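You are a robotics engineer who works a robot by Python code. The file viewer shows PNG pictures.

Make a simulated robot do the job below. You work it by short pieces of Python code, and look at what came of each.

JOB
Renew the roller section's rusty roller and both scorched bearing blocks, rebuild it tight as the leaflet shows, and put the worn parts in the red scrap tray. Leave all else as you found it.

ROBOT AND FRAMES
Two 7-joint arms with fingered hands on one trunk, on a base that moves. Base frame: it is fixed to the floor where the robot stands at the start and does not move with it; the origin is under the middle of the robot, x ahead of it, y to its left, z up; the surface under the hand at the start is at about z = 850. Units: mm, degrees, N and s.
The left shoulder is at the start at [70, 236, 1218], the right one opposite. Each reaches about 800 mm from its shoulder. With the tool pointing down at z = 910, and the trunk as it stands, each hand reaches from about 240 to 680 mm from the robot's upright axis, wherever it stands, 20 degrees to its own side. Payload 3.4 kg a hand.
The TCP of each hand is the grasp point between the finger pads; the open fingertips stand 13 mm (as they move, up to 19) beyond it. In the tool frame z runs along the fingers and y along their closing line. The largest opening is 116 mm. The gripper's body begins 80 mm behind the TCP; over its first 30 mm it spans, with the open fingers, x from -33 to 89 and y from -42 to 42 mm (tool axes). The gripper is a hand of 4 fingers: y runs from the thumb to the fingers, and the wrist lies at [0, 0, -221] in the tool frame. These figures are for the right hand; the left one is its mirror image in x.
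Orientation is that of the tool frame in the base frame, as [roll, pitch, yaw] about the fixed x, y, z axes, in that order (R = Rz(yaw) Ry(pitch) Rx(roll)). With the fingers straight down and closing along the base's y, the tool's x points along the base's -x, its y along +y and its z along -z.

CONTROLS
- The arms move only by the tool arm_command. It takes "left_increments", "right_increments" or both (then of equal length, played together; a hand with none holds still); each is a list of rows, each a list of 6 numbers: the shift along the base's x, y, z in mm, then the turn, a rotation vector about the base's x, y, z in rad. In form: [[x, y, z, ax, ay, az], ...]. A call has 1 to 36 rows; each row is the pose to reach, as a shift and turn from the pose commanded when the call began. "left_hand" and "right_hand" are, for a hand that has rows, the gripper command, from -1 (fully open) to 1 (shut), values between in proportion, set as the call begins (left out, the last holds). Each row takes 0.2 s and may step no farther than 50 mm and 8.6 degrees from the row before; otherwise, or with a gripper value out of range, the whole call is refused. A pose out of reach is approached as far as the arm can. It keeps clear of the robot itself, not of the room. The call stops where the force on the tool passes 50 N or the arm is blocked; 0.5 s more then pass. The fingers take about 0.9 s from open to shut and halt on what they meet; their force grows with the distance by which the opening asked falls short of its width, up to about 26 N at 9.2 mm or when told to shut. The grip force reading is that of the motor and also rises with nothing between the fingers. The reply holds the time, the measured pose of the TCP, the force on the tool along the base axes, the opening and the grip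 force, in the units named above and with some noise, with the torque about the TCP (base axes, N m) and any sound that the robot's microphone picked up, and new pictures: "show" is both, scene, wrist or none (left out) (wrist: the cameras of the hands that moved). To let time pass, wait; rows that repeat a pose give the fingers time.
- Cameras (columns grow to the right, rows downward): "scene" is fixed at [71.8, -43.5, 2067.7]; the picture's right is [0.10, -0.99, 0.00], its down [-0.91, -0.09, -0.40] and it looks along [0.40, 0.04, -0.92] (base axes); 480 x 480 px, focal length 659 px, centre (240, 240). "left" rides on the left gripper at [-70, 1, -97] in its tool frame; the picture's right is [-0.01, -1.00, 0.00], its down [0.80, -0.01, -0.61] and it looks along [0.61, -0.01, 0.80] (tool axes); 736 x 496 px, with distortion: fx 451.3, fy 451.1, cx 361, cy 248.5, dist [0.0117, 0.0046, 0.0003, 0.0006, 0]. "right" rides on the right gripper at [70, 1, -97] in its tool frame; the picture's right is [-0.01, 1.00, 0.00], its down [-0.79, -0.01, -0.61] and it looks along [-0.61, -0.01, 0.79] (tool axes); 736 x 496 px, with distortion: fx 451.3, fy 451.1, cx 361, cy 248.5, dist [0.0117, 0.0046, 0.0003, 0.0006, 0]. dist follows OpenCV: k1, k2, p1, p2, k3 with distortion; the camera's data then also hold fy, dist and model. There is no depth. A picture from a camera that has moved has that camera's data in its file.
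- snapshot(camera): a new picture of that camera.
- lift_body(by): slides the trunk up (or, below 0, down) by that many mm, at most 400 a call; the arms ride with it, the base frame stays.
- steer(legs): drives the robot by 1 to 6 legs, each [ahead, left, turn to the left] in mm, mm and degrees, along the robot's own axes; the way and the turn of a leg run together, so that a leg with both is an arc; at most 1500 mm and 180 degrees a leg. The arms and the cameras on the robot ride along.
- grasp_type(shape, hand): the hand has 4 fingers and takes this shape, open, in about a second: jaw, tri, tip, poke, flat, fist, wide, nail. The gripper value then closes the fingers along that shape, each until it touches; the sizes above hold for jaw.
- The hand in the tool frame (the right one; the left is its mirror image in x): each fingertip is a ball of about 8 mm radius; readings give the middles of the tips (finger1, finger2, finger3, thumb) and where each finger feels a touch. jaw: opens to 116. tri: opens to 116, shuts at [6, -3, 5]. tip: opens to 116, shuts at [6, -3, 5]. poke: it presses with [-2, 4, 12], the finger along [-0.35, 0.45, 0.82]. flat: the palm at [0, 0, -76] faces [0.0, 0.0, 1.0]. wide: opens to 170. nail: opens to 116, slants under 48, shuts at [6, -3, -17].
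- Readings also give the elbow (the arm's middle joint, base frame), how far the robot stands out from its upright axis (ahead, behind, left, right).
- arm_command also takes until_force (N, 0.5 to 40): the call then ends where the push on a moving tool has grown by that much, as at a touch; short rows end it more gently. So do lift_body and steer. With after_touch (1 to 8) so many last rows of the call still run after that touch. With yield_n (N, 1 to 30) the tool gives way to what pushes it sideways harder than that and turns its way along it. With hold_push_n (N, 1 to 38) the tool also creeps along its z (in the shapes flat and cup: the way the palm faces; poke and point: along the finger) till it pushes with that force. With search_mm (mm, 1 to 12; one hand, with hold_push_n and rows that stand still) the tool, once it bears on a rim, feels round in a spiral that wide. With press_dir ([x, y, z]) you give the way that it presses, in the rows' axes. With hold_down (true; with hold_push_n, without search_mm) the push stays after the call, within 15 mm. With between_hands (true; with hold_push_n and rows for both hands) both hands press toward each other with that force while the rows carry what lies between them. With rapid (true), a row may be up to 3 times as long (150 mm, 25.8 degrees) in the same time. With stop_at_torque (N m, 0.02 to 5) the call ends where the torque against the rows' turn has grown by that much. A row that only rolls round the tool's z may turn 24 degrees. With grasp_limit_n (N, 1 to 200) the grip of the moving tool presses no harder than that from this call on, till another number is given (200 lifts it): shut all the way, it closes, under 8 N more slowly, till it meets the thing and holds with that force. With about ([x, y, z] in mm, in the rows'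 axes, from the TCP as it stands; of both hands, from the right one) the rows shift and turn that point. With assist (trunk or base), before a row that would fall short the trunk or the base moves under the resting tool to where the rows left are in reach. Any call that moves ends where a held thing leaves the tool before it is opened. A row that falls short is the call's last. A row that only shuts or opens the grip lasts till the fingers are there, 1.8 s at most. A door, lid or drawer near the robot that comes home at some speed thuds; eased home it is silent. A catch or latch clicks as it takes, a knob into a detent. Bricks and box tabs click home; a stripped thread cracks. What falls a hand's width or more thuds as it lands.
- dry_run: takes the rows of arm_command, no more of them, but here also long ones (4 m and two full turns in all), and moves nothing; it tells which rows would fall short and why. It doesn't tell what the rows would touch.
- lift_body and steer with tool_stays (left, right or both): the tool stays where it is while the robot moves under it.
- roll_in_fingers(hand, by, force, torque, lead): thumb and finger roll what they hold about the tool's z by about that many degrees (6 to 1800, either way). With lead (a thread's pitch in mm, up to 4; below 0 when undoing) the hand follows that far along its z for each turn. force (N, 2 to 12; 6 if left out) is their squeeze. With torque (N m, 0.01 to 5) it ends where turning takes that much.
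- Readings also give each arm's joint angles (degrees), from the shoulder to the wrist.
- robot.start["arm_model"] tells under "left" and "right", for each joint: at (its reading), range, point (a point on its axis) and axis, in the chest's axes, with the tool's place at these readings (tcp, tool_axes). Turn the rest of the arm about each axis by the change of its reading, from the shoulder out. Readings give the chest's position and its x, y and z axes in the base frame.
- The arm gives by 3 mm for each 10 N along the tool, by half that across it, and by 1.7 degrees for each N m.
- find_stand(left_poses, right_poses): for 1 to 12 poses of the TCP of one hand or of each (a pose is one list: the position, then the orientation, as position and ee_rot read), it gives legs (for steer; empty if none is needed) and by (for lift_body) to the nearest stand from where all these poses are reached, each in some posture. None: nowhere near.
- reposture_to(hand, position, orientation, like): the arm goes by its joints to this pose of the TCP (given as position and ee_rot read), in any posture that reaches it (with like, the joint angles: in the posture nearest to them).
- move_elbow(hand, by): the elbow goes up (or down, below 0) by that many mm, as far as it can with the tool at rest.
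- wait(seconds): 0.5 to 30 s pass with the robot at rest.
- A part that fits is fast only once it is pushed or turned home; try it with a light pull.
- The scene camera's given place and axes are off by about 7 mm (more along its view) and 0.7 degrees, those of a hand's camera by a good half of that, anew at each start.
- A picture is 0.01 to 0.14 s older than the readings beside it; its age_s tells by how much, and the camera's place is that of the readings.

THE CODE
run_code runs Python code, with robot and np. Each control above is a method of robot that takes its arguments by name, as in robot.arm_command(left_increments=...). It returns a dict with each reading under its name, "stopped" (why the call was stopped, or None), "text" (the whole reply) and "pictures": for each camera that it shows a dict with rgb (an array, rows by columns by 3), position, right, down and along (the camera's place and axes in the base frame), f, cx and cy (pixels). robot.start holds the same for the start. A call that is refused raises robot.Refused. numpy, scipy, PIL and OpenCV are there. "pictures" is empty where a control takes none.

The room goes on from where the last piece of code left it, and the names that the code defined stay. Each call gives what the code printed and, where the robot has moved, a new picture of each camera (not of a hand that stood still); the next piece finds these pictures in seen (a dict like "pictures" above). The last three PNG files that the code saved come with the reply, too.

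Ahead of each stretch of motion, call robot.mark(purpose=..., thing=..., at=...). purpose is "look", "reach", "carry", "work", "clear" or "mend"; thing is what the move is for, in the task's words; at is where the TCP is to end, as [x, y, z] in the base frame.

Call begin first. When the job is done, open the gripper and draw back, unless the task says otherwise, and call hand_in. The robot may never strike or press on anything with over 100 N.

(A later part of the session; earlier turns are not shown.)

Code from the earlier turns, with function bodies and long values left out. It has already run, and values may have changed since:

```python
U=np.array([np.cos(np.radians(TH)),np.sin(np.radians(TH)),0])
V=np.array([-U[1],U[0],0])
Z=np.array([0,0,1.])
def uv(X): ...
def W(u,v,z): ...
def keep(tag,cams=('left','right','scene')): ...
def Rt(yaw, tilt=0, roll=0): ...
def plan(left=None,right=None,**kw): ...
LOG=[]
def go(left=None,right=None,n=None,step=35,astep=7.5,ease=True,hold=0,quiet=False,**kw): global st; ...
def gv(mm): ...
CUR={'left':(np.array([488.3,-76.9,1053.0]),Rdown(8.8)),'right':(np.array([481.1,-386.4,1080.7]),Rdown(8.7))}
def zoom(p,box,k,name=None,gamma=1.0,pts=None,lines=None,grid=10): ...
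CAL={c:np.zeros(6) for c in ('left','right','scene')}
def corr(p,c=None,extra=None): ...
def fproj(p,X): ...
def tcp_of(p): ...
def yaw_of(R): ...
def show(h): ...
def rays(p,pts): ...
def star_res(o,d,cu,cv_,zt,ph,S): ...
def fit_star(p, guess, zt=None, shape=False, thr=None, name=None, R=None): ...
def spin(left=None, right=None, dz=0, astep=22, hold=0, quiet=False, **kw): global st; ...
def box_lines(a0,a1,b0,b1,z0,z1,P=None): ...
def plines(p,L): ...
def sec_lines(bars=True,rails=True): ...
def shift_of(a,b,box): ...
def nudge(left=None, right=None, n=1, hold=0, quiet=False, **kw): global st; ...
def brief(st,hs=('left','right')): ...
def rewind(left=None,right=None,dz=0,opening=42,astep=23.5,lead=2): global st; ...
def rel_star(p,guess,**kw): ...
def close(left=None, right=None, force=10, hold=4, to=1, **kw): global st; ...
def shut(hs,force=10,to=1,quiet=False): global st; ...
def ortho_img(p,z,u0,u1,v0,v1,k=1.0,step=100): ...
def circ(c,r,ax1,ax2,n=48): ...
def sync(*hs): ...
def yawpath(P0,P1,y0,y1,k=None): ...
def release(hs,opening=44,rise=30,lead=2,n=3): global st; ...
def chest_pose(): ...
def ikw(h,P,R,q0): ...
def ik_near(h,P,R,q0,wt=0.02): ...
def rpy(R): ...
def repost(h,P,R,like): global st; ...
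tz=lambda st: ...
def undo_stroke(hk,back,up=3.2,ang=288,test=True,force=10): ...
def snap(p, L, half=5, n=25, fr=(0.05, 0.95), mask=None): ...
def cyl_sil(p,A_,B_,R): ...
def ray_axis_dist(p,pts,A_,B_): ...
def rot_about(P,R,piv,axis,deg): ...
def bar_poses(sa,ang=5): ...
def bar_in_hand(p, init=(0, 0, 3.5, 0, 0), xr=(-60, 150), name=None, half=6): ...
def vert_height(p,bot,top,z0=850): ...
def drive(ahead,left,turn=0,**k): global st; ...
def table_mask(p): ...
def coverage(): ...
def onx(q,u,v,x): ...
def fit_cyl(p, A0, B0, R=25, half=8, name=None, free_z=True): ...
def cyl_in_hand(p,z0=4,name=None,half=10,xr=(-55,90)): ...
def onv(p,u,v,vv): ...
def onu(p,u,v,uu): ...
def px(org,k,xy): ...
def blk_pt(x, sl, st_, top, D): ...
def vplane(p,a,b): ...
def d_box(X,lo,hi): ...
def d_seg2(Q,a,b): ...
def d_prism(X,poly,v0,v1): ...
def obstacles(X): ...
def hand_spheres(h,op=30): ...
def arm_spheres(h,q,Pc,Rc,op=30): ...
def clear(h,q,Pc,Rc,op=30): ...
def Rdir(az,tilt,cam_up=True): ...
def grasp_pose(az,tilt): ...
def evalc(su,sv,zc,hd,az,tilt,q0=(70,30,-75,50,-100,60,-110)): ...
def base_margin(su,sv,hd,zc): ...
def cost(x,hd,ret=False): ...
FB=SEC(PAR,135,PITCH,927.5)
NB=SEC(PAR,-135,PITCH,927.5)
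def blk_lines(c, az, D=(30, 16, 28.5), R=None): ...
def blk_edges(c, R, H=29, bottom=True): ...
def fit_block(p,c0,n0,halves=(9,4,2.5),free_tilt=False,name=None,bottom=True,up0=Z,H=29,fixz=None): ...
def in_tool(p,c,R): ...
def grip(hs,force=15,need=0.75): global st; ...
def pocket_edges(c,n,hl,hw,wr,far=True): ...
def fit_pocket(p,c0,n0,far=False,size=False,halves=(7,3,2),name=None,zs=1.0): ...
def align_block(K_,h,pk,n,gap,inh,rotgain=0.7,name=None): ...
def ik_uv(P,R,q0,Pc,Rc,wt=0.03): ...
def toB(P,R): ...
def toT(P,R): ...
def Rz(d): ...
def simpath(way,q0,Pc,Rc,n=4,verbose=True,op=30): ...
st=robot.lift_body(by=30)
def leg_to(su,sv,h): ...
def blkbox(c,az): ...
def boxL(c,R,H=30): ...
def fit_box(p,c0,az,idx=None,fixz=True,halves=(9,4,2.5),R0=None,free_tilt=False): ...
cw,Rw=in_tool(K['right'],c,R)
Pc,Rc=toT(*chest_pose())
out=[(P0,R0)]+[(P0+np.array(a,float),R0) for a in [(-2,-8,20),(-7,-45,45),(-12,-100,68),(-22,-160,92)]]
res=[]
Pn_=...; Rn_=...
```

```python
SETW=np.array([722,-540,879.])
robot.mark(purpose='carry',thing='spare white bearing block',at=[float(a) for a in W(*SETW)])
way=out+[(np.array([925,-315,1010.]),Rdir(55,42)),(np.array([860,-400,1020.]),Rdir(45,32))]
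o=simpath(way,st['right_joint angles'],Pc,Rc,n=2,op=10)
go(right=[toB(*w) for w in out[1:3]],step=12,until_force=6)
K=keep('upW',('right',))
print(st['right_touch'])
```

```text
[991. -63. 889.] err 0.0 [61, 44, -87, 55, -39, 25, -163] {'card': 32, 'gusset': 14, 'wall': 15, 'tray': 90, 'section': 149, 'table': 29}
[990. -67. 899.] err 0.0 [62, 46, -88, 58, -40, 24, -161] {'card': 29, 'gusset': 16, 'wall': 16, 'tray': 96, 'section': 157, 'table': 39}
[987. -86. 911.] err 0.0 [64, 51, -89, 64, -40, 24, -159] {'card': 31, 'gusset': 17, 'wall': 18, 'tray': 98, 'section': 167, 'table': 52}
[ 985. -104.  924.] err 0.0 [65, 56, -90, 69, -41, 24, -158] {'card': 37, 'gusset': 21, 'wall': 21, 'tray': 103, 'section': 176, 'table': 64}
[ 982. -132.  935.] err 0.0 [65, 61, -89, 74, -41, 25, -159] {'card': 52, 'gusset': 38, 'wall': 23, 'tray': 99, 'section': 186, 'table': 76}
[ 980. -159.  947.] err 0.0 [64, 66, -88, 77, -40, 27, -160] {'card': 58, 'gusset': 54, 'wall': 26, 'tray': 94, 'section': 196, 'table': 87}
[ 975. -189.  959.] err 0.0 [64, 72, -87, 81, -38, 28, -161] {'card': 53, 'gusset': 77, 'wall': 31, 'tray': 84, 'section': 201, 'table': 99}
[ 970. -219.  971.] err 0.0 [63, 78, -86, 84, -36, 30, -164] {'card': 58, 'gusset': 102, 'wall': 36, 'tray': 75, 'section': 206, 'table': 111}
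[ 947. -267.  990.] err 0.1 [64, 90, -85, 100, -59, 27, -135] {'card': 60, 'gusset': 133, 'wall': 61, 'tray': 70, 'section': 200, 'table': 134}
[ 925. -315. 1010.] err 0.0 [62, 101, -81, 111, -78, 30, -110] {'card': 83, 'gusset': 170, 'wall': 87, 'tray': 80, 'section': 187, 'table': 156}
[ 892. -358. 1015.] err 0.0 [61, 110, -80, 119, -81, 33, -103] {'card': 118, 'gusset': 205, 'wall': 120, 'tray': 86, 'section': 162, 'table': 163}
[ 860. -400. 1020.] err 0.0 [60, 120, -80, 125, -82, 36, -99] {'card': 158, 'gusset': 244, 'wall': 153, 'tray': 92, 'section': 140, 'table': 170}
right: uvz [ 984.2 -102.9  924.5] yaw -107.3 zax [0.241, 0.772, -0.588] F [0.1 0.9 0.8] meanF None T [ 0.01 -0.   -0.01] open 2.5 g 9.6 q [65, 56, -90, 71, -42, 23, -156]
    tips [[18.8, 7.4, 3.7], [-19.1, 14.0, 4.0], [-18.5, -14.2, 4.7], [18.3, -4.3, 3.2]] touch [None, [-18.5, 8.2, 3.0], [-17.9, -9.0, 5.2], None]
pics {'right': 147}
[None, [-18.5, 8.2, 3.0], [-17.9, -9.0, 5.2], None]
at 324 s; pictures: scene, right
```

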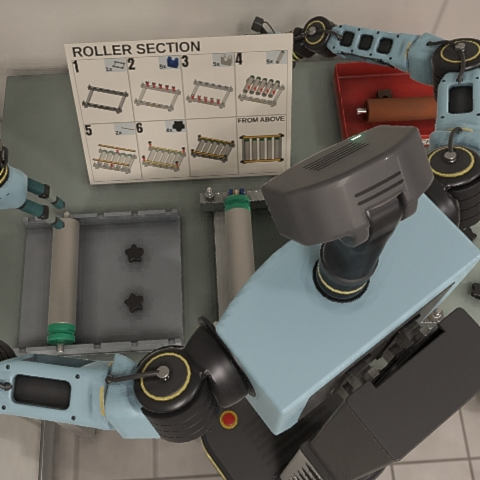

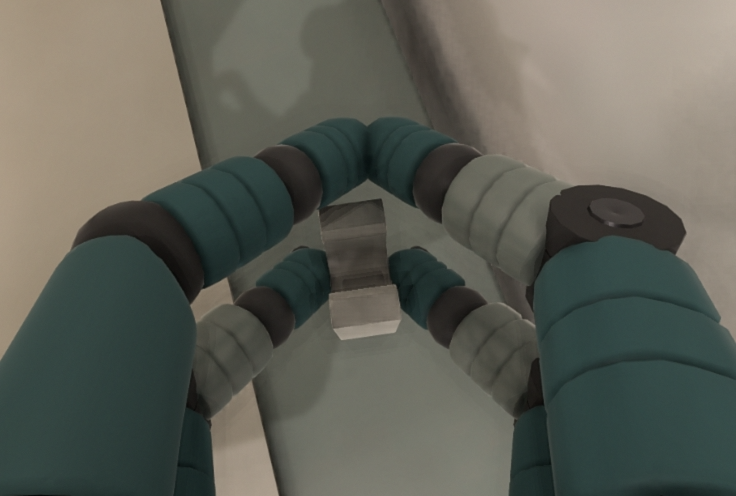

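```python
go(right=[toB(*w) for w in out[3:]]+[toB(np.array([925,-315,1010.]),Rdir(55,42)),toB(np.array([850,-400,1030.]),Rdir(42,30))],step=28,astep=6)
print(st['right_touch'])
a,l,t=leg_to(150,-235,10);print(a,l,t)
drive(a,l,t,tool_stays='both')
print(st['chest position'],st['right_touch'])
```

```text
right: uvz [ 849.4 -398.7 1030.7] yaw -138.1 zax [0.372, 0.332, -0.867] F [0.  0.2 0. ] meanF None T [0.01 0.03 0.01] open 2.5 g 10.0 q [66, 121, -81, 129, -88, 44, -90]
    tips [[18.8, 7.4, 3.7], [-19.1, 14.0, 4.0], [-18.5, -14.2, 4.7], [18.3, -4.3, 3.2]] touch [None, [-18.6, 7.3, 3.1], [-18.5, -7.7, 4.7], None]
[None, [-18.6, 7.3, 3.1], [-18.5, -7.7, 4.7], None]
-134.43955555536985 43.29888334187333 -23.700000000000003
[181.5, -209.6, 18.3] [ 148.53 -234.13    0.  ]
left: uvz [ 553.1  276.6 1104.5] yaw -179.9 zax [0.005, 0.003, -1.0] F [ 0.1 -0.9 -0.2] meanF None T [ 0.04 -0.02  0.  ] open 115.8 g 0.1 q [69, 67, -51, 86, -100, 109, 95]
    tips [[-19.7, 66.3, 4.4], [18.6, 64.9, 5.2], [19.8, -65.6, 4.7], [-17.9, -66.7, 5.1]] touch None
right: uvz [ 847.3 -400.7 1030.4] yaw -138.5 zax [0.371, 0.328, -0.869] F [-0.   0.4 -0.2] meanF None T [-0.   -0.01  0.02] open 2.6 g 9.9 q [74, 48, -71, 70, -96, 64, -103]
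    tips [[18.8, 7.4, 3.7], [-19.1, 14.0, 4.0], [-18.5, -14.2, 4.7], [18.3, -4.3, 3.2]] touch [None, [-19.0, 7.5, 3.1], [-18.6, -7.2, 4.8], None]
[185.1, -206.3, 1259.4] [None, [-19.0, 7.5, 3.1], [-18.6, -7.2, 4.8], None]
at 332 s; pictures: scene, right
```

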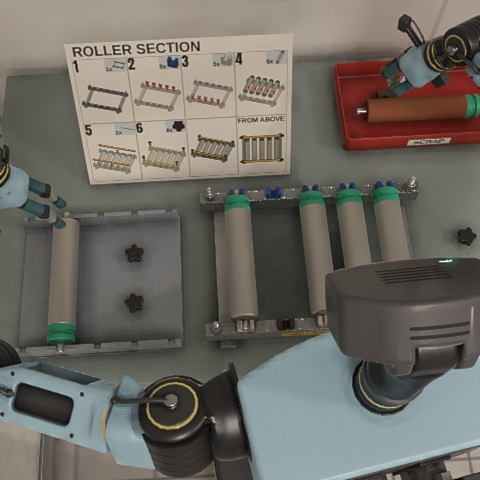

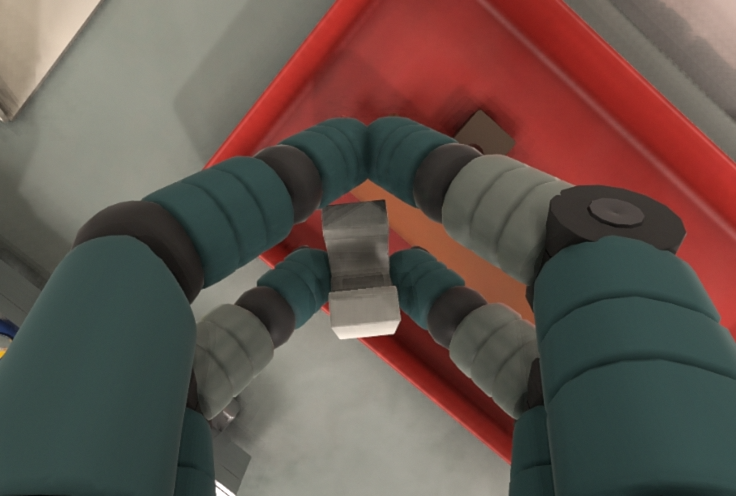

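```python
K=keep('backW',('right',));p=corr(K['right']);P_,R_=tcp_of(K['right'])
c,R=fit_box(p,P_+R_@cw,0,R0=R_@Rw,free_tilt=True,fixz=False)
cw,Rw=in_tool(K['right'],c,R);print(cw,Rw.round(3))
zoom(p,(290,170,440,360),4,'a.png',gamma=.7,lines=plines(p,boxL(c,R)),grid=10)
Pc,Rc=toT(*chest_pose());Pc2=Pc-[0,0,45];print(Pc)
Rs=Rdir(42,44)
corn=np.array([cw+Rw@np.array([a,b,-30]) for a in (-8,8) for b in (-15,15)])
print('block tilt',np.degrees(np.arccos((Rs@Rw)[2,2])),'corners z',(corn@Rs.T)[:,2],'ball',(Rs@np.array([-19,0,4.5]))[2]-7.7)
P0,R0=toT(*CUR['right'])
way=[(P0-[0,0,45],R0),(np.array([735,-520,965.]),Rdir(42,40)),(np.array([722,-540,910.]),Rs),(np.array([722,-540,879.]),Rs)]
o=simpath(way,st['right_joint angles'],Pc2,Rc,n=2,op=30)
```

```text
pics {'right': 148}
box [ 843.6 -406.2 1037.4] rot [-1.  -1.  -2.8] res 0.15 75
[-3.26 -0.39 -7.96] [[ 0.07  0.58  0.81]
 [ 0.99 -0.1  -0.01]
 [ 0.07  0.81 -0.59]]
[ 152.57 -231.39 1259.4 ]
block tilt 9.99221129876934 corners z [-23.46 -28.67 -23.51 -28.71] ball -24.13553814024488
[ 792. -461.  976.] err 0.0 [67, 68, -70, 89, -90, 54, -105] {'card': 218, 'gusset': 305, 'wall': 222, 'tray': 47, 'section': 55, 'table': 124}
[ 735. -520.  965.] err 0.0 [61, 87, -73, 101, -77, 41, -117] {'card': 285, 'gusset': 371, 'wall': 280, 'tray': 61, 'section': 50, 'table': 112}
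[ 728. -530.  938.] err 0.0 [57, 88, -76, 100, -71, 34, -125] {'card': 293, 'gusset': 380, 'wall': 287, 'tray': 48, 'section': 44, 'table': 83}
[ 722. -540.  910.] err 0.0 [54, 88, -78, 98, -62, 28, -135] {'card': 302, 'gusset': 389, 'wall': 294, 'tray': 39, 'section': 47, 'table': 55}
[ 722. -540.  894.] err 0.0 [52, 86, -79, 96, -60, 26, -138] {'card': 300, 'gusset': 388, 'wall': 294, 'tray': 37, 'section': 46, 'table': 40}
[ 722. -540.  879.] err 0.0 [51, 85, -80, 94, -58, 24, -141] {'card': 299, 'gusset': 387, 'wall': 294, 'tray': 37, 'section': 46, 'table': 24}
at 332 s; pictures: a.png
```

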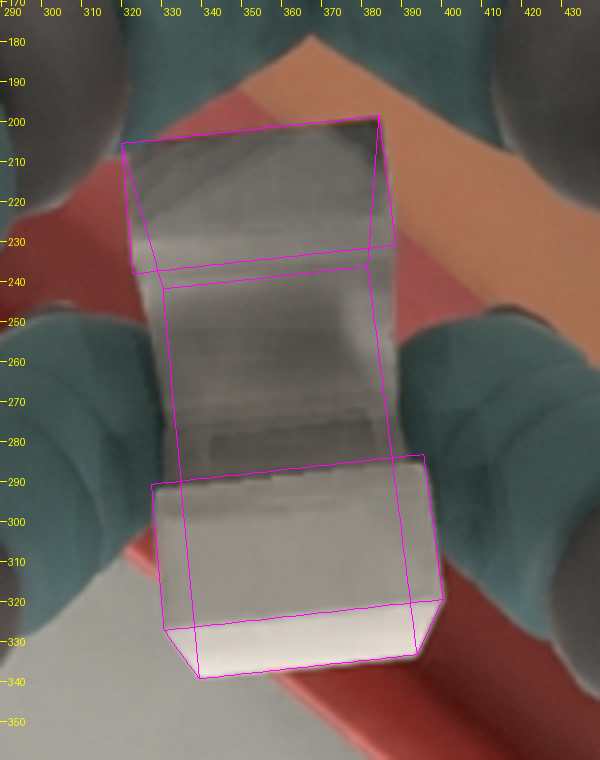

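```python
st=robot.lift_body(by=-42);LOG.append(st);sync('left','right')
go(right=[toB(*way[1]),toB(*way[2]),toB(np.array([722,-540,887.]),Rs)],step=28)
nudge(right=(0,0,-12),n=6,until_force=2)
K=keep('downW',('right',));p=corr(K['right']);P_,R_=tcp_of(K['right'])
c,R=fit_box(p,P_+R_@cw,0,R0=R_@Rw,free_tilt=True,fixz=False)
print('tilt',np.degrees(np.arccos(R[2,2])),'lowest corner',min((c+R@np.array([a,b,-30]))[2] for a in (-8,8) for b in (-15,15)))
```

```text
right: uvz [ 721.6 -541.8  885.3] yaw -138.0 zax [0.518, 0.467, -0.717] F [-0.2 -1.3  0.2] meanF None T [-0.   -0.02 -0.01] open 2.6 g 10.2 q [44, 85, -72, 94, -58, 25, -141]
    tips [[18.8, 7.4, 3.7], [-19.1, 14.0, 4.0], [-18.5, -14.2, 4.7], [18.3, -4.3, 3.2]] touch [None, [-18.8, 8.0, 3.0], [-17.9, -8.2, 3.8], None]
STOPPED: stopped in row 6 (right hand): the force on the tool changed by as much as was asked; the commanded pose now lies on the row's line, as far along as the tool got
right: uvz [ 721.9 -539.6  879. ] yaw -138.0 zax [0.516, 0.467, -0.718] F [ 0.4 -0.2  0.5] meanF None T [0.01 0.01 0.02] open 2.6 g 9.7 q [43, 84, -72, 94, -58, 24, -142]
    tips [[18.8, 7.4, 3.7], [-19.1, 14.0, 4.0], [-18.5, -14.2, 4.7], [18.3, -4.3, 3.2]] touch [None, [-19.5, 7.9, 3.4], [-18.1, -8.1, 4.6], None]
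   stopped in row 6 (right hand) : the force on the tool changed by as much as was asked; the commanded pose now lies on the row's line, as far along as the tool got
pics {'right': 149}
box [ 715.9 -547.1  883.2] rot [ 3.4 -2.6 -1.4] res 0.19 73
tilt 5.618185383947128 lowest corner 851.9100885803447
at 338 s; pictures: scene, right, left
```

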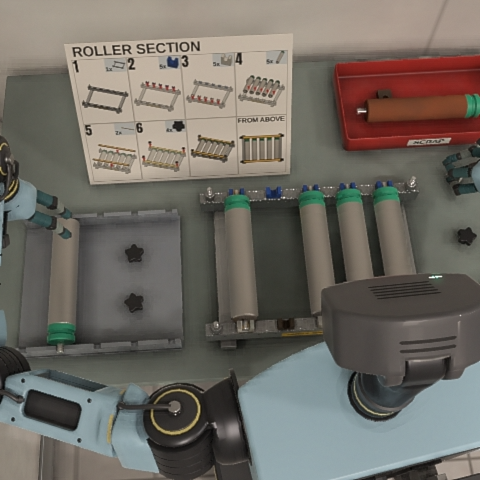

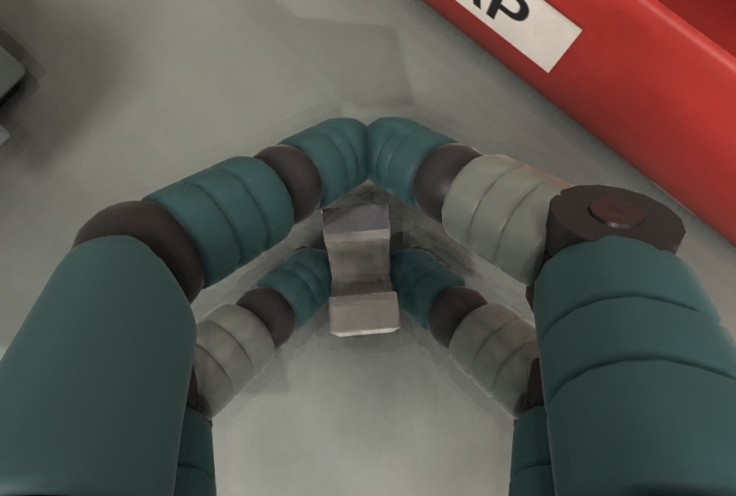

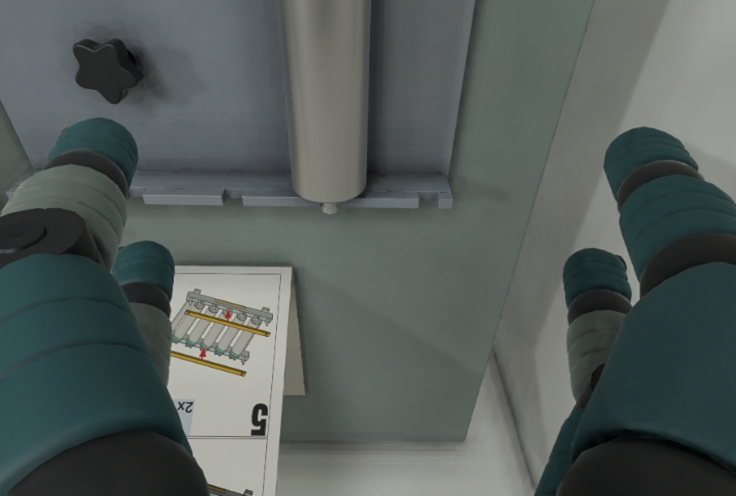

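```python
robot.mark(purpose='clear',thing='spare white bearing block',at=[float(a) for a in W(716,-545,925)])
shut(['right'],force=2)
release(['right'],opening=41,rise=46,lead=3,n=3)
K=keep('relW',('right',));p=corr(K['right'])
WH,RWH=fit_box(p,W(715,-547,880),45)
print(np.degrees(np.arctan2(uv(RWH[:,1])[1],uv(RWH[:,1])[0])),uv(NB),uv(FB))
```

```text
right: uvz [ 721.8 -539.9  879.1] yaw -138.0 zax [0.516, 0.467, -0.718] F [-0.5  0.4  0.7] meanF [0.1 0.2 0.3] T [ 0.01 -0.02 -0.01] open 2.3 g 3.1 q [43, 84, -72, 94, -58, 24, -142]
    tips [[18.6, 7.5, 4.1], [-19.1, 14.3, 4.1], [-18.5, -14.2, 4.7], [18.2, -4.9, 4.0]] touch [None, [-19.2, 8.0, 4.0], [-18.4, -7.1, 4.8], None]
right: uvz [ 722.  -540.8  923.2] yaw -138.1 zax [0.516, 0.466, -0.718] F [-0.9  0.2  0.9] meanF None T [ 0.02 -0.03  0.01] open 39.7 g 0.0 q [46, 89, -70, 99, -62, 28, -134]
    tips [[19.6, 28.0, 5.2], [-18.3, 27.3, 4.7], [-18.8, -29.1, 4.5], [18.2, -28.8, 4.5]] touch None
pics {'right': 150}
box [ 714.8 -549.6  882.9] rot [ 0.  -0.   1.7] res 0.13 51
46.72315609910691 [ 399.45 -159.75  927.5 ] [ 669.45 -159.95  927.5 ]
at 341 s; pictures: scene, right
```

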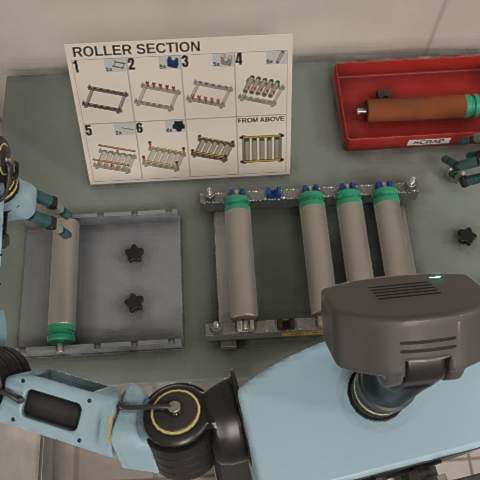

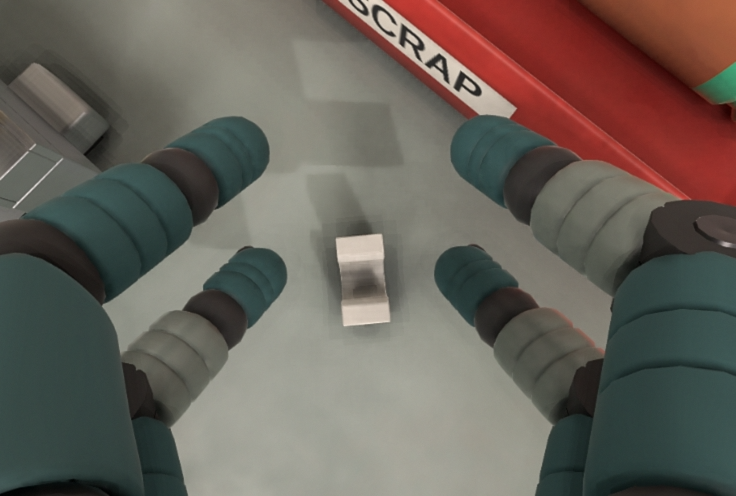

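```python
Pc,Rc=toT(*chest_pose());P0,R0=toT(*CUR['right'])
hov=(NB+W(19,0,42),Rt(180))
way=[(P0,R0),(np.array([705,-510,990.]),Rdir(35,30)),(np.array([560,-330,1005.]),Rdir(15,8)),(np.array([440,-180,990.]),Rdir(0,0)),toT(*hov)]
o=simpath(way,st['right_joint angles'],Pc,Rc,n=2,op=41)
robot.mark(purpose='reach',thing='near scorched bearing block',at=[float(a) for a in NB+W(19,0,-1.5)])
go(right=[toB(*w) for w in way[1:]],step=38)
K=keep('hoverNB',('right',));p=corr(K['right'])
c,R=fit_block(p,NB,U,bottom=False,name='a.png');print(uv(c))
```

```text
[ 713. -525.  958.] err 0.0 [51, 89, -66, 106, -83, 40, -108] {'card': 289, 'gusset': 375, 'wall': 298, 'tray': 69, 'section': 39, 'table': 105}
[ 705. -510.  990.] err 0.0 [56, 87, -62, 110, -92, 55, -93] {'card': 281, 'gusset': 365, 'wall': 307, 'tray': 99, 'section': 40, 'table': 141}
[ 632. -420.  998.] err 0.0 [61, 77, -62, 127, -105, 77, -56] {'card': 236, 'gusset': 308, 'wall': 364, 'tray': 154, 'section': 30, 'table': 152}
[ 560. -330. 1005.] err 0.0 [68, 55, -67, 130, -103, 99, -24] {'card': 235, 'gusset': 282, 'wall': 414, 'tray': 222, 'section': 41, 'table': 164}
[ 500. -255.  998.] err 0.0 [69, 37, -71, 130, -104, 105, 0] {'card': 261, 'gusset': 285, 'wall': 465, 'tray': 281, 'section': 35, 'table': 157}
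[ 440. -180.  990.] err 0.0 [69, 17, -76, 123, -104, 107, 21] {'card': 298, 'gusset': 307, 'wall': 473, 'tray': 295, 'section': 29, 'table': 151}
[ 429. -170.  980.] err 0.0 [68, 15, -78, 122, -105, 106, 22] {'card': 302, 'gusset': 310, 'wall': 475, 'tray': 293, 'section': 19, 'table': 141}
[ 418. -160.  970.] err 0.0 [67, 13, -80, 121, -107, 105, 24] {'card': 306, 'gusset': 312, 'wall': 477, 'tray': 291, 'section': 8, 'table': 131}
right: uvz [ 417.8 -160.2  970.2] yaw -179.9 zax [0.0, -0.0, -1.0] F [ 0.3 -0.9  0.1] meanF None T [ 0.01 -0.    0.03] open 39.7 g 0.0 q [75, 14, -85, 122, -102, 99, 26]
    tips [[19.6, 28.0, 5.2], [-18.3, 27.3, 4.7], [-18.8, -29.1, 4.5], [18.2, -28.8, 4.5]] touch None
pics {'right': 151}
block fit res 0.35 n 66 rot [-0.   -0.    0.07]
[ 400.4  -160.67  926.31]
at 345 s; pictures: scene, right, a.png
```

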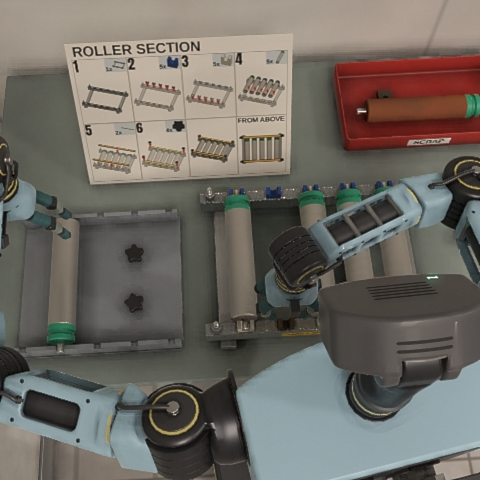

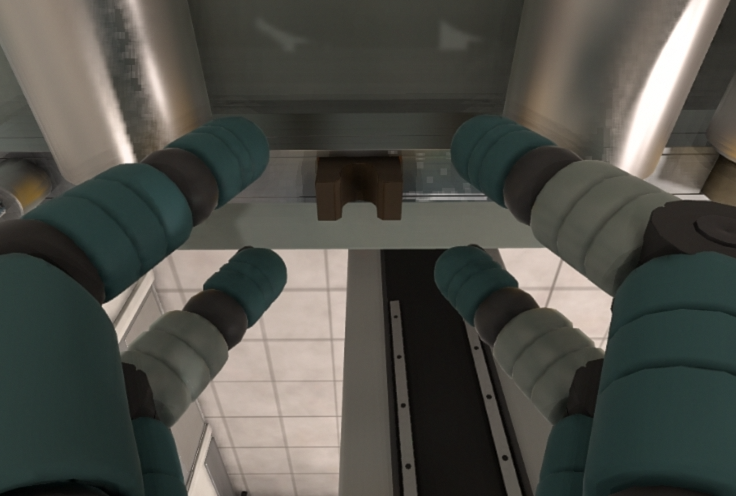

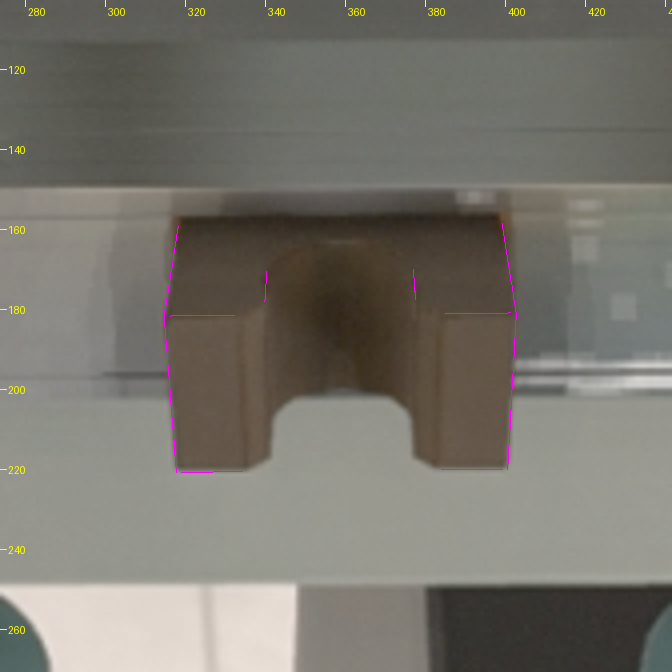

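```python
CUR['right']=tcp_of(K['right'])
tg=c+W(19,0,-1.5)
go(right=[(tg+Z*14,Rt(180)),(tg,Rt(180))],step=12,until_force=6)
ok=(not st.get('stopped')) and grip(['right'],force=15);print(ok)
if ok:
    robot.mark(purpose='carry',thing='near scorched bearing block',at=[float(a) for a in W(930,-520,897)])
    nudge(right=(0,0,20),n=4,until_force=12)
    K=keep('upNB',('right',))
```

```text
right: uvz [ 418.3 -161.5  921.6] yaw -179.9 zax [-0.002, -0.003, -1.0] F [ 0.5 -0.3 -0.3] meanF None T [0.05 0.   0.03] open 39.7 g 0.1 q [71, 15, -91, 120, -109, 94, 25]
    tips [[19.6, 28.0, 5.2], [-18.3, 27.3, 4.7], [-18.8, -29.1, 4.5], [18.2, -28.8, 4.5]] touch None
right: uvz [ 418.4 -161.6  921.5] yaw -179.9 zax [-0.002, -0.003, -1.0] F [-0.2  0.2 -0.7] meanF [0.1 0.  0. ] T [ 0.02  0.04 -0.01] open 6.6 g 14.7 q [71, 15, -91, 120, -109, 94, 25]
    tips [[19.0, 5.6, 3.8], [-18.7, 17.8, 5.0], [-18.6, -22.2, 5.3], [17.9, -3.9, 3.0]] touch [None, [-18.9, 13.8, 4.5], [-19.0, -16.6, 4.8], None]
True
right: uvz [ 419.1 -161.7  941.7] yaw -179.9 zax [-0.002, -0.003, -1.0] F [-1.   0.5 -0.7] meanF None T [-0.04 -0.   -0.01] open 6.6 g 14.6 q [73, 15, -88, 121, -106, 96, 25]
    tips [[19.0, 5.6, 3.8], [-18.7, 17.8, 5.0], [-18.6, -22.2, 5.3], [17.9, -3.9, 3.0]] touch [None, [-19.0, 13.1, 5.0], [-18.8, -16.9, 5.3], None]
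pics {'right': 152}
at 355 s; pictures: scene, right
```

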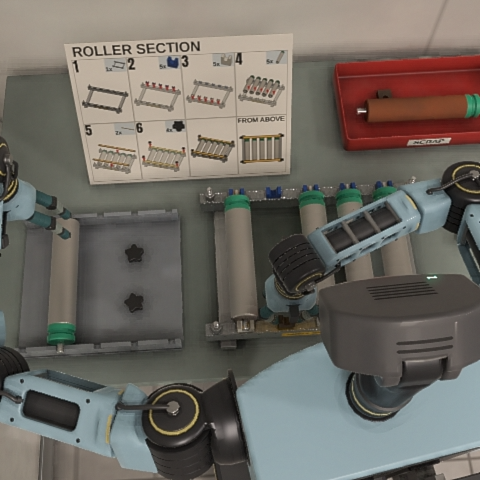

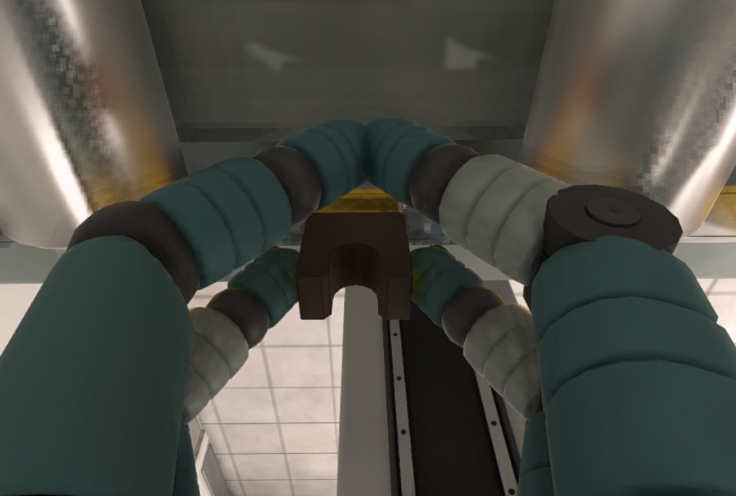

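```python
Pc,Rc=toT(*chest_pose());P0,R0=toT(*CUR['right'])
Rs=Rdir(0,38)
way=[(P0,R0),(P0+[4,-2,50],R0),(np.array([620,-310,1010.]),Rdir(0,8)),(np.array([860,-480,985.]),Rdir(0,32)),(np.array([936,-502,935.]),Rs),(np.array([942,-502,893.]),Rs)]
o=simpath(way,st['right_joint angles'],Pc,Rc,n=2,op=30)
print(robot.dry_run(**plan(right=[toB(*w) for w in way[1:]]))['text'])
```

```text
[ 421. -162.  970.] err 0.0 [75, 14, -85, 121, -102, 99, 25] {'card': 303, 'gusset': 310, 'wall': 466, 'tray': 304, 'section': 9, 'table': 131}
[ 423. -163.  995.] err 0.0 [77, 14, -81, 121, -98, 101, 26] {'card': 314, 'gusset': 321, 'wall': 463, 'tray': 309, 'section': 34, 'table': 156}
[ 522. -236. 1002.] err 0.0 [78, 34, -78, 122, -100, 100, 7] {'card': 241, 'gusset': 262, 'wall': 443, 'tray': 269, 'section': 40, 'table': 163}
[ 620. -310. 1010.] err 0.0 [80, 47, -77, 115, -102, 96, -15] {'card': 179, 'gusset': 232, 'wall': 352, 'tray': 178, 'section': 46, 'table': 169}
[ 740. -395.  998.] err 0.0 [79, 55, -78, 101, -112, 82, -34] {'card': 158, 'gusset': 236, 'wall': 256, 'tray': 93, 'section': 46, 'table': 152}
[ 860. -480.  985.] err 0.0 [77, 53, -79, 77, -117, 62, -52] {'card': 214, 'gusset': 302, 'wall': 161, 'tray': 57, 'section': 137, 'table': 135}
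[ 898. -491.  960.] err 0.0 [75, 47, -79, 64, -117, 54, -58] {'card': 227, 'gusset': 313, 'wall': 127, 'tray': 32, 'section': 149, 'table': 109}
[ 936. -502.  935.] err 0.0 [73, 38, -78, 45, -114, 46, -67] {'card': 248, 'gusset': 324, 'wall': 90, 'tray': 6, 'section': 148, 'table': 82}
[ 939. -502.  914.] err 0.0 [71, 35, -78, 39, -113, 43, -70] {'card': 249, 'gusset': 324, 'wall': 87, 'tray': -14, 'section': 131, 'table': 61}
[ 942. -502.  893.] err 0.0 [70, 31, -77, 32, -111, 40, -75] {'card': 248, 'gusset': 324, 'wall': 84, 'tray': -35, 'section': 114, 'table': 40}
every row is in reach
right fingertips at the last pose, as now bent (base frame): [[1023.0, -361.0, 899.0], [996.0, -378.0, 874.0], [990.0, -338.0, 874.0], [1020.0, -352.0, 899.0]]
at 358 s; pictures: scene
```

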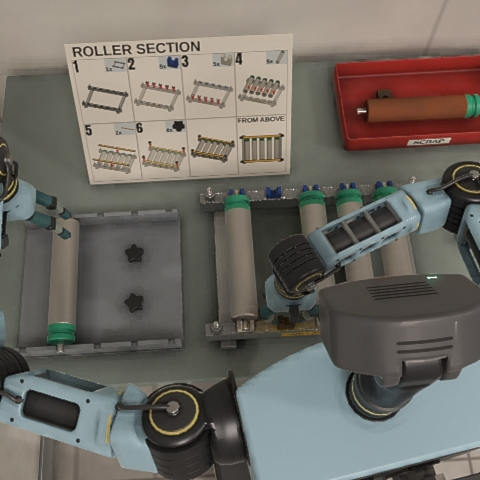

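```python
go(right=[toB(*w) for w in way[1:5]]+[toB(np.array([941,-502,905.]),Rs)],step=36)
K=keep('dropNB',('right',))
nudge(right=(1,0,-17),n=4,until_force=2.5)
```

```text
right: uvz [ 941.1 -503.4  901.8] yaw -179.7 zax [0.612, 0.001, -0.791] F [-0.4 -0.1 -0.2] meanF None T [-0.02 -0.01  0.02] open 6.6 g 15.2 q [71, 34, -78, 37, -112, 41, -72]
    tips [[19.0, 5.6, 3.8], [-18.6, 18.1, 4.6], [-18.6, -22.2, 5.3], [17.9, -3.9, 3.0]] touch [None, [-19.6, 12.5, 5.1], [-19.2, -16.8, 4.7], None]
pics {'right': 153}
STOPPED: stopped in row 4 (right hand): the force on the tool changed by as much as was asked; the commanded pose now lies on the row's line, as far along as the tool got
right: uvz [ 941.6 -503.4  890.8] yaw -179.7 zax [0.612, 0.001, -0.791] F [-0.2 -0.3  0.3] meanF None T [ 0.    0.03 -0.02] open 6.7 g 15.4 q [70, 32, -78, 34, -111, 40, -73]
    tips [[19.0, 5.6, 3.8], [-18.6, 18.1, 4.6], [-18.6, -22.2, 5.3], [17.9, -3.9, 3.0]] touch [None, [-19.1, 13.3, 4.5], [-19.0, -16.9, 5.7], None]
   stopped in row 4 (right hand) : the force on the tool changed by as much as was asked; the commanded pose now lies on the row's line, as far along as the tool got
at 367 s; pictures: scene, right
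```

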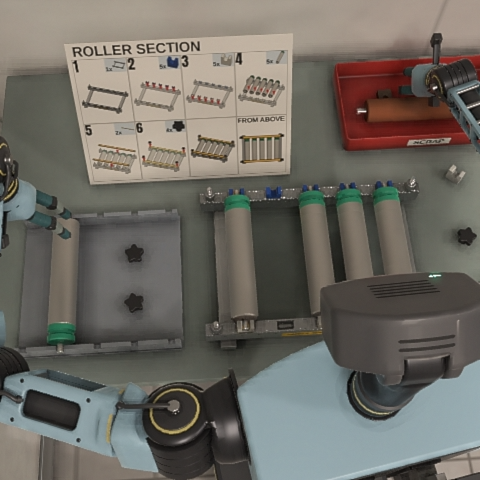

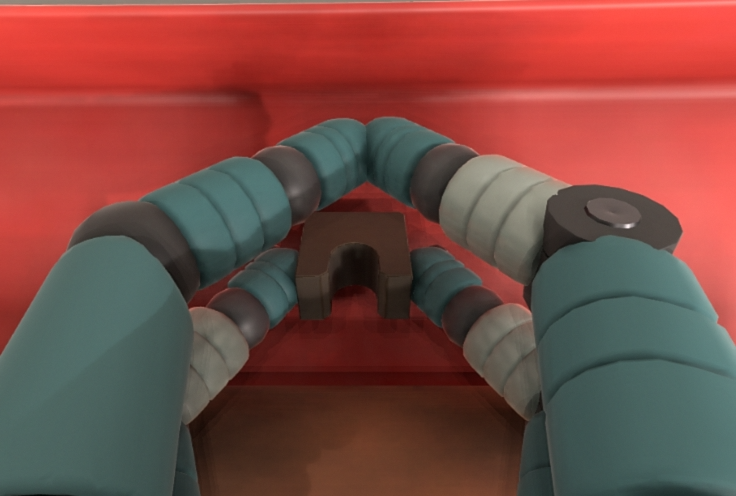

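```python
robot.mark(purpose='clear',thing='near scorched bearing block',at=[float(a) for a in W(935,-502,945)])
shut(['right'],force=2,quiet=True)
release(['right'],opening=42,rise=50,lead=3,n=3)
K=keep('relNB',('right','left','scene'))
```

```text
right: uvz [ 938.1 -503.7  941. ] yaw -179.9 zax [0.613, -0.002, -0.79] F [ 0.5 -0.8 -0.3] meanF None T [0.01 0.05 0.02] open 42.1 g 0.1 q [74, 38, -78, 45, -114, 46, -68]
    tips [[19.4, 29.1, 4.3], [-19.7, 29.5, 5.0], [-19.3, -28.7, 5.1], [18.1, -29.6, 3.8]] touch None
pics {'right': 154, 'left': 155, 'scene': 156}
at 372 s; pictures: scene, right
```

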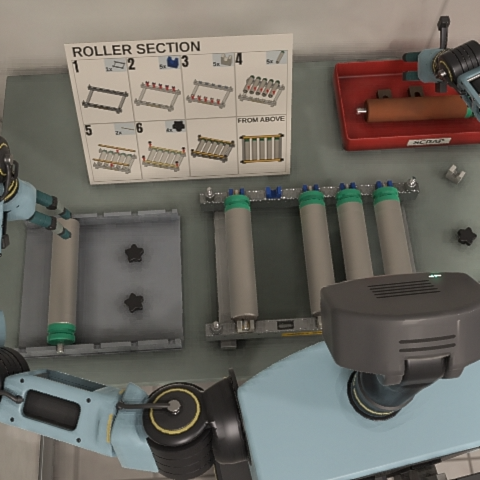

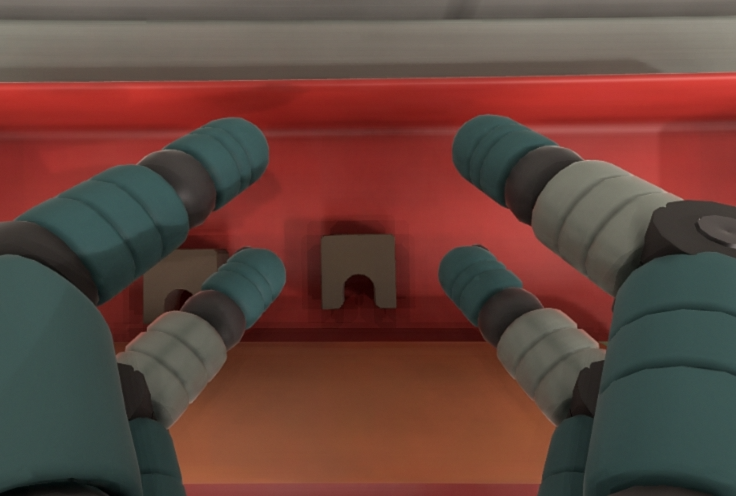

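```python
pL=corr(K['left'])
A_,B_=fit_cyl(pL,W(490,255,890),W(630,255,890),half=14,name='a.png')
# shell end: top of the rim
ax=(B_-A_)/np.linalg.norm(B_-A_)
for t in (634,638,642):
    X=A_+ax*((t-uv(A_)[0]))+Z*25;print(t,fproj(pL,X).round(1))
zoom(pL,(270,150,400,230),8,'b.png',gamma=.8)
ps=K['scene'];print([ (t,fproj(corr(ps) if 'scene' in CAL else ps,A_+ax*(t-uv(A_)[0])).round(1)) for t in (375,396,517,638,660)])
zoom(ps,(30,200,110,365),6,'c.png',grid=10)
```

```text
cyl [490.   254.44 890.73] [630.   254.87 890.73] res 0.06 45
634 [[326.  195.8]]
638 [[326.2 201.2]]
642 [[326.4 206.5]]
[(375, array([[ 60. , 353.6]])), (396, array([[ 60.5, 342.4]])), (517, array([[ 63.3, 280.7]])), (638, array([[ 65.9, 223.6]])), (660, array([[ 66.4, 213.7]]))]
at 372 s; pictures: a.png, b.png, c.png
```

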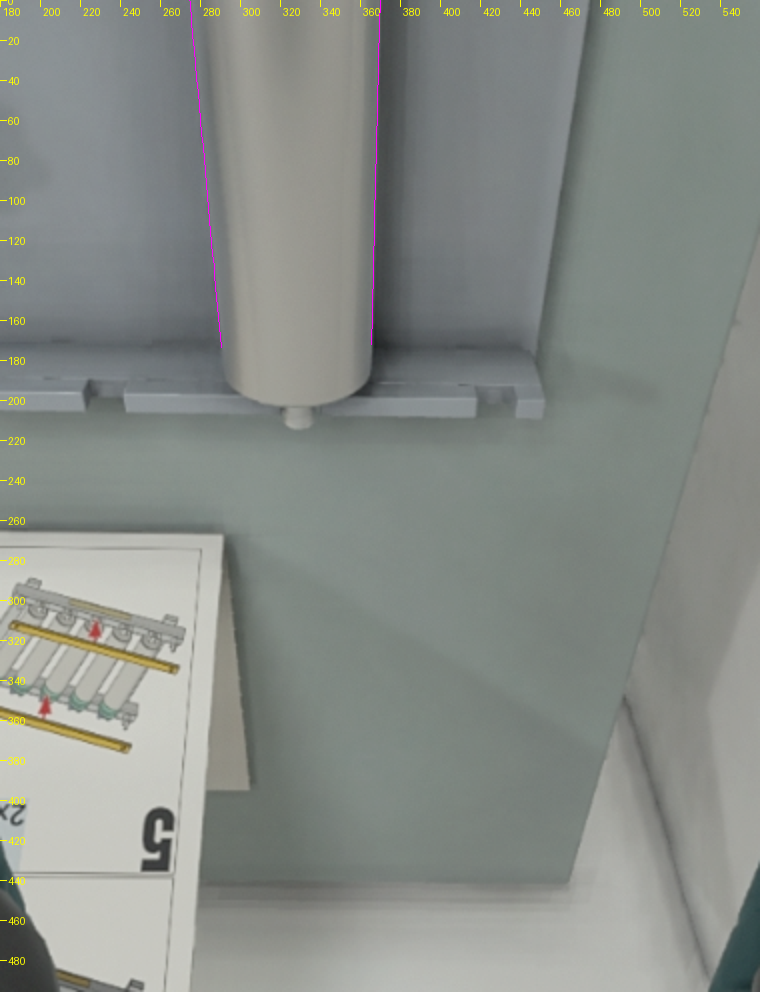

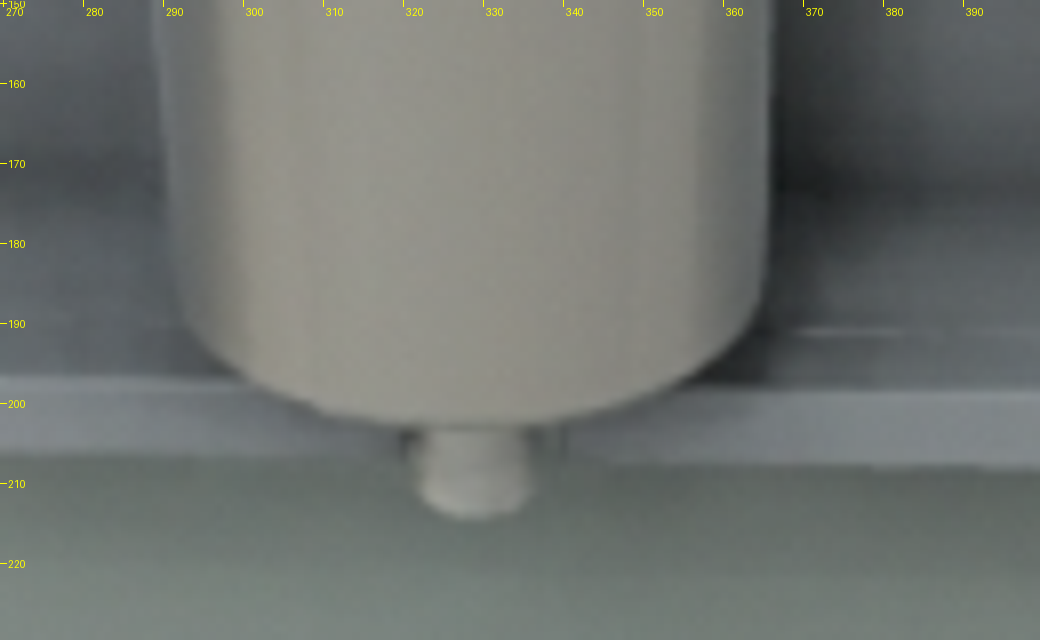

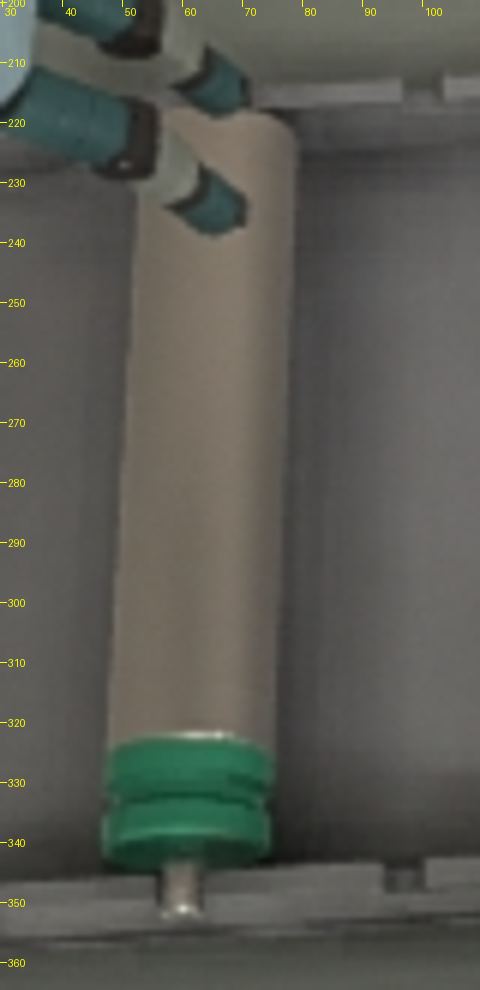

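```python
SPARE=W(518,254.5,890.7)
yW=136.7;RW_=Rt(yW);tW=WH-RW_@np.array([19,0,0]);tW[2]=880-0.5
Pc,Rc=toT(*chest_pose());P0,R0=toT(*CUR['right'])
way=[(P0,R0),(np.array([880,-510,975.]),Rdir(-5,28)),toT(tW+W(15,0,85),Rt(yW+5,5)),toT(tW+Z*45,RW_)]
o=simpath(way,st['right_joint angles'],Pc,Rc,n=2,op=42)
robot.mark(purpose='reach',thing='spare white bearing block (right hand) and spare roller (left hand)',at=[float(a) for a in tW])
go(right=[toB(*w) for w in way[1:]],left=[(SPARE+Z*62,Rt(180))],step=32,left_hand=gv(72))
K=keep('hoverW2',('right','left'));p=corr(K['right'])
c,R=fit_box(p,WH-Z*2,46.7,fixz=False);zoom(p,(260,60,460,260),4,'a.png',gamma=.8,lines=plines(p,boxL(c,R)),grid=20)
```

```text
[ 911. -507.  958.] err 0.0 [76, 43, -79, 54, -114, 55, -62] {'card': 241, 'gusset': 324, 'wall': 112, 'tray': 30, 'section': 165, 'table': 107}
[ 880. -510.  975.] err 0.0 [78, 48, -79, 63, -113, 64, -57] {'card': 239, 'gusset': 326, 'wall': 133, 'tray': 48, 'section': 157, 'table': 126}
[ 798. -523.  970.] err 0.0 [77, 58, -78, 79, -108, 77, -37] {'card': 252, 'gusset': 339, 'wall': 196, 'tray': 48, 'section': 104, 'table': 123}
[ 716. -537.  964.] err 0.0 [75, 68, -77, 90, -98, 85, -20] {'card': 281, 'gusset': 366, 'wall': 266, 'tray': 65, 'section': 51, 'table': 123}
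[ 708. -537.  944.] err 0.0 [73, 68, -78, 89, -98, 84, -18] {'card': 280, 'gusset': 365, 'wall': 271, 'tray': 56, 'section': 44, 'table': 104}
[ 701. -537.  924.] err 0.0 [72, 67, -79, 88, -97, 84, -16] {'card': 278, 'gusset': 364, 'wall': 276, 'tray': 53, 'section': 38, 'table': 86}
left: uvz [518.1 254.1 952.8] yaw -179.9 zax [0.005, 0.003, -1.0] F [ 0.5 -0.3  0.4] meanF None T [-0.01  0.    0.03] open 72.0 g 0.0 q [52, 76, -54, 100, -99, 90, 101]
    tips [[-19.6, 43.6, 5.2], [19.6, 43.8, 4.7], [18.8, -44.5, 4.8], [-17.9, -44.9, 4.6]] touch None
right: uvz [ 698.7 -536.5  924.5] yaw 136.4 zax [0.006, -0.006, -1.0] F [-0.2  0.  -0.2] meanF None T [ 0.    0.   -0.01] open 42.1 g 0.1 q [69, 67, -77, 89, -98, 84, -15]
    tips [[19.4, 29.1, 4.3], [-19.7, 29.5, 5.0], [-19.3, -28.7, 5.1], [18.1, -29.6, 3.8]] touch None
pics {'right': 157, 'left': 158}
box [ 714.8 -549.   881.2] rot [0.  0.  0.6] res 0.20 73
at 376 s; pictures: scene, right, left, a.png
```

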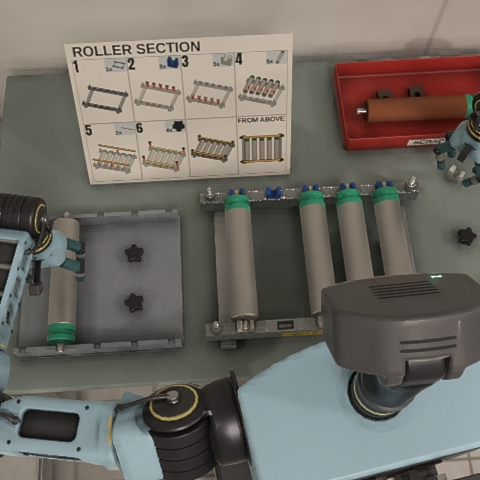

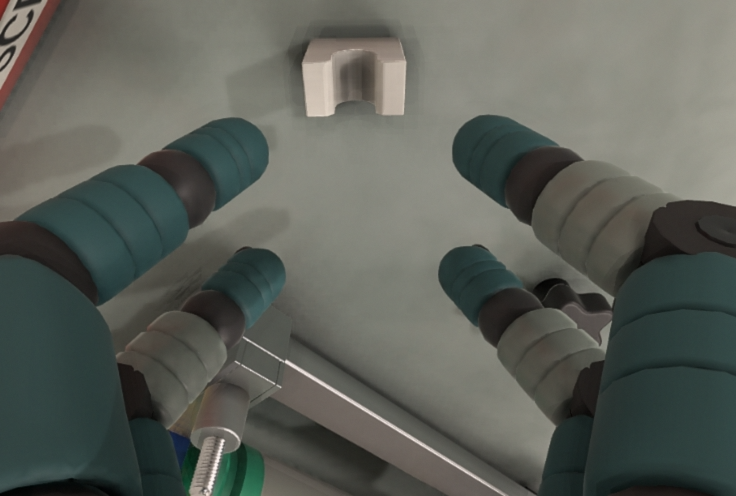

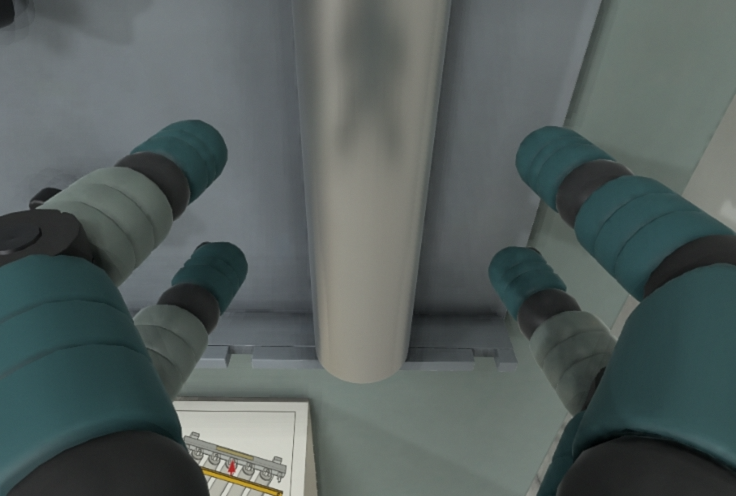

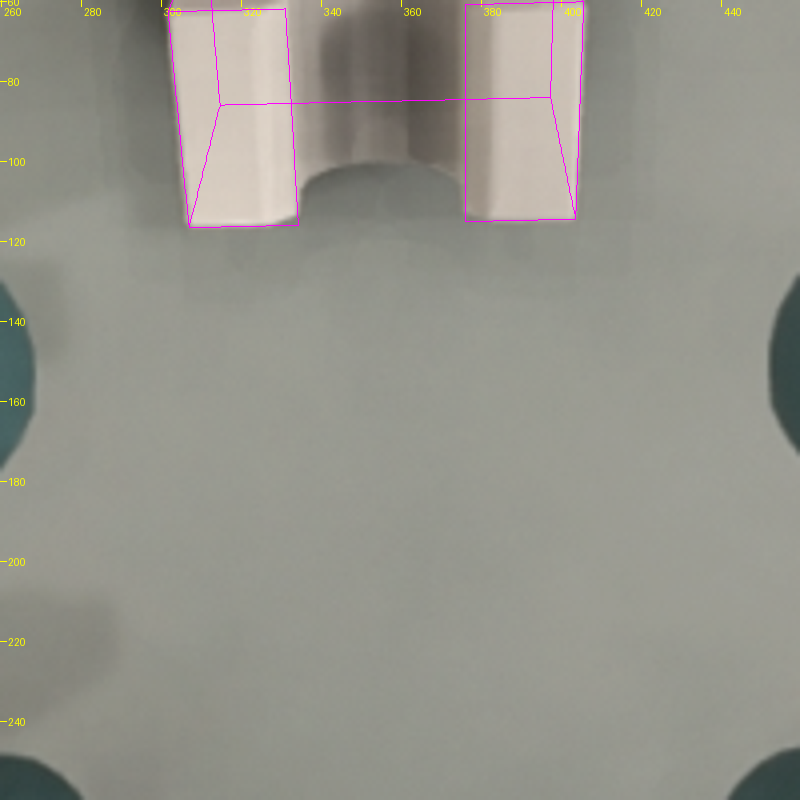

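```python
pL=corr(K['left']);A_,B_=fit_cyl(pL,W(470,254.5,890.7),W(630,254.5,890.7),half=14)
ax=(B_-A_)/np.linalg.norm(B_-A_)
e=[(t,fproj(pL,A_+ax*(t-uv(A_)[0])+Z*25)[0].round(1)) for t in (636,638,640,642)];print(e)
zoom(pL,(300,330,430,400),6,'b.png',gamma=.8)
print(uv(tcp_of(K['left'])[0]),yaw_of(tcp_of(K['left'])[1]),np.degrees(np.arctan2(ax@V,ax@U)))
```

```text
cyl [470.   254.35 890.21] [630.   254.27 890.21] res 0.05 73
[(636, array([361.6, 380.1])), (638, array([361.5, 382.5])), (640, array([361.4, 385. ])), (642, array([361.3, 387.4]))]
[518.06 254.45 952.17] -179.96633387167714 -0.028627194240646175
at 376 s; pictures: b.png
```

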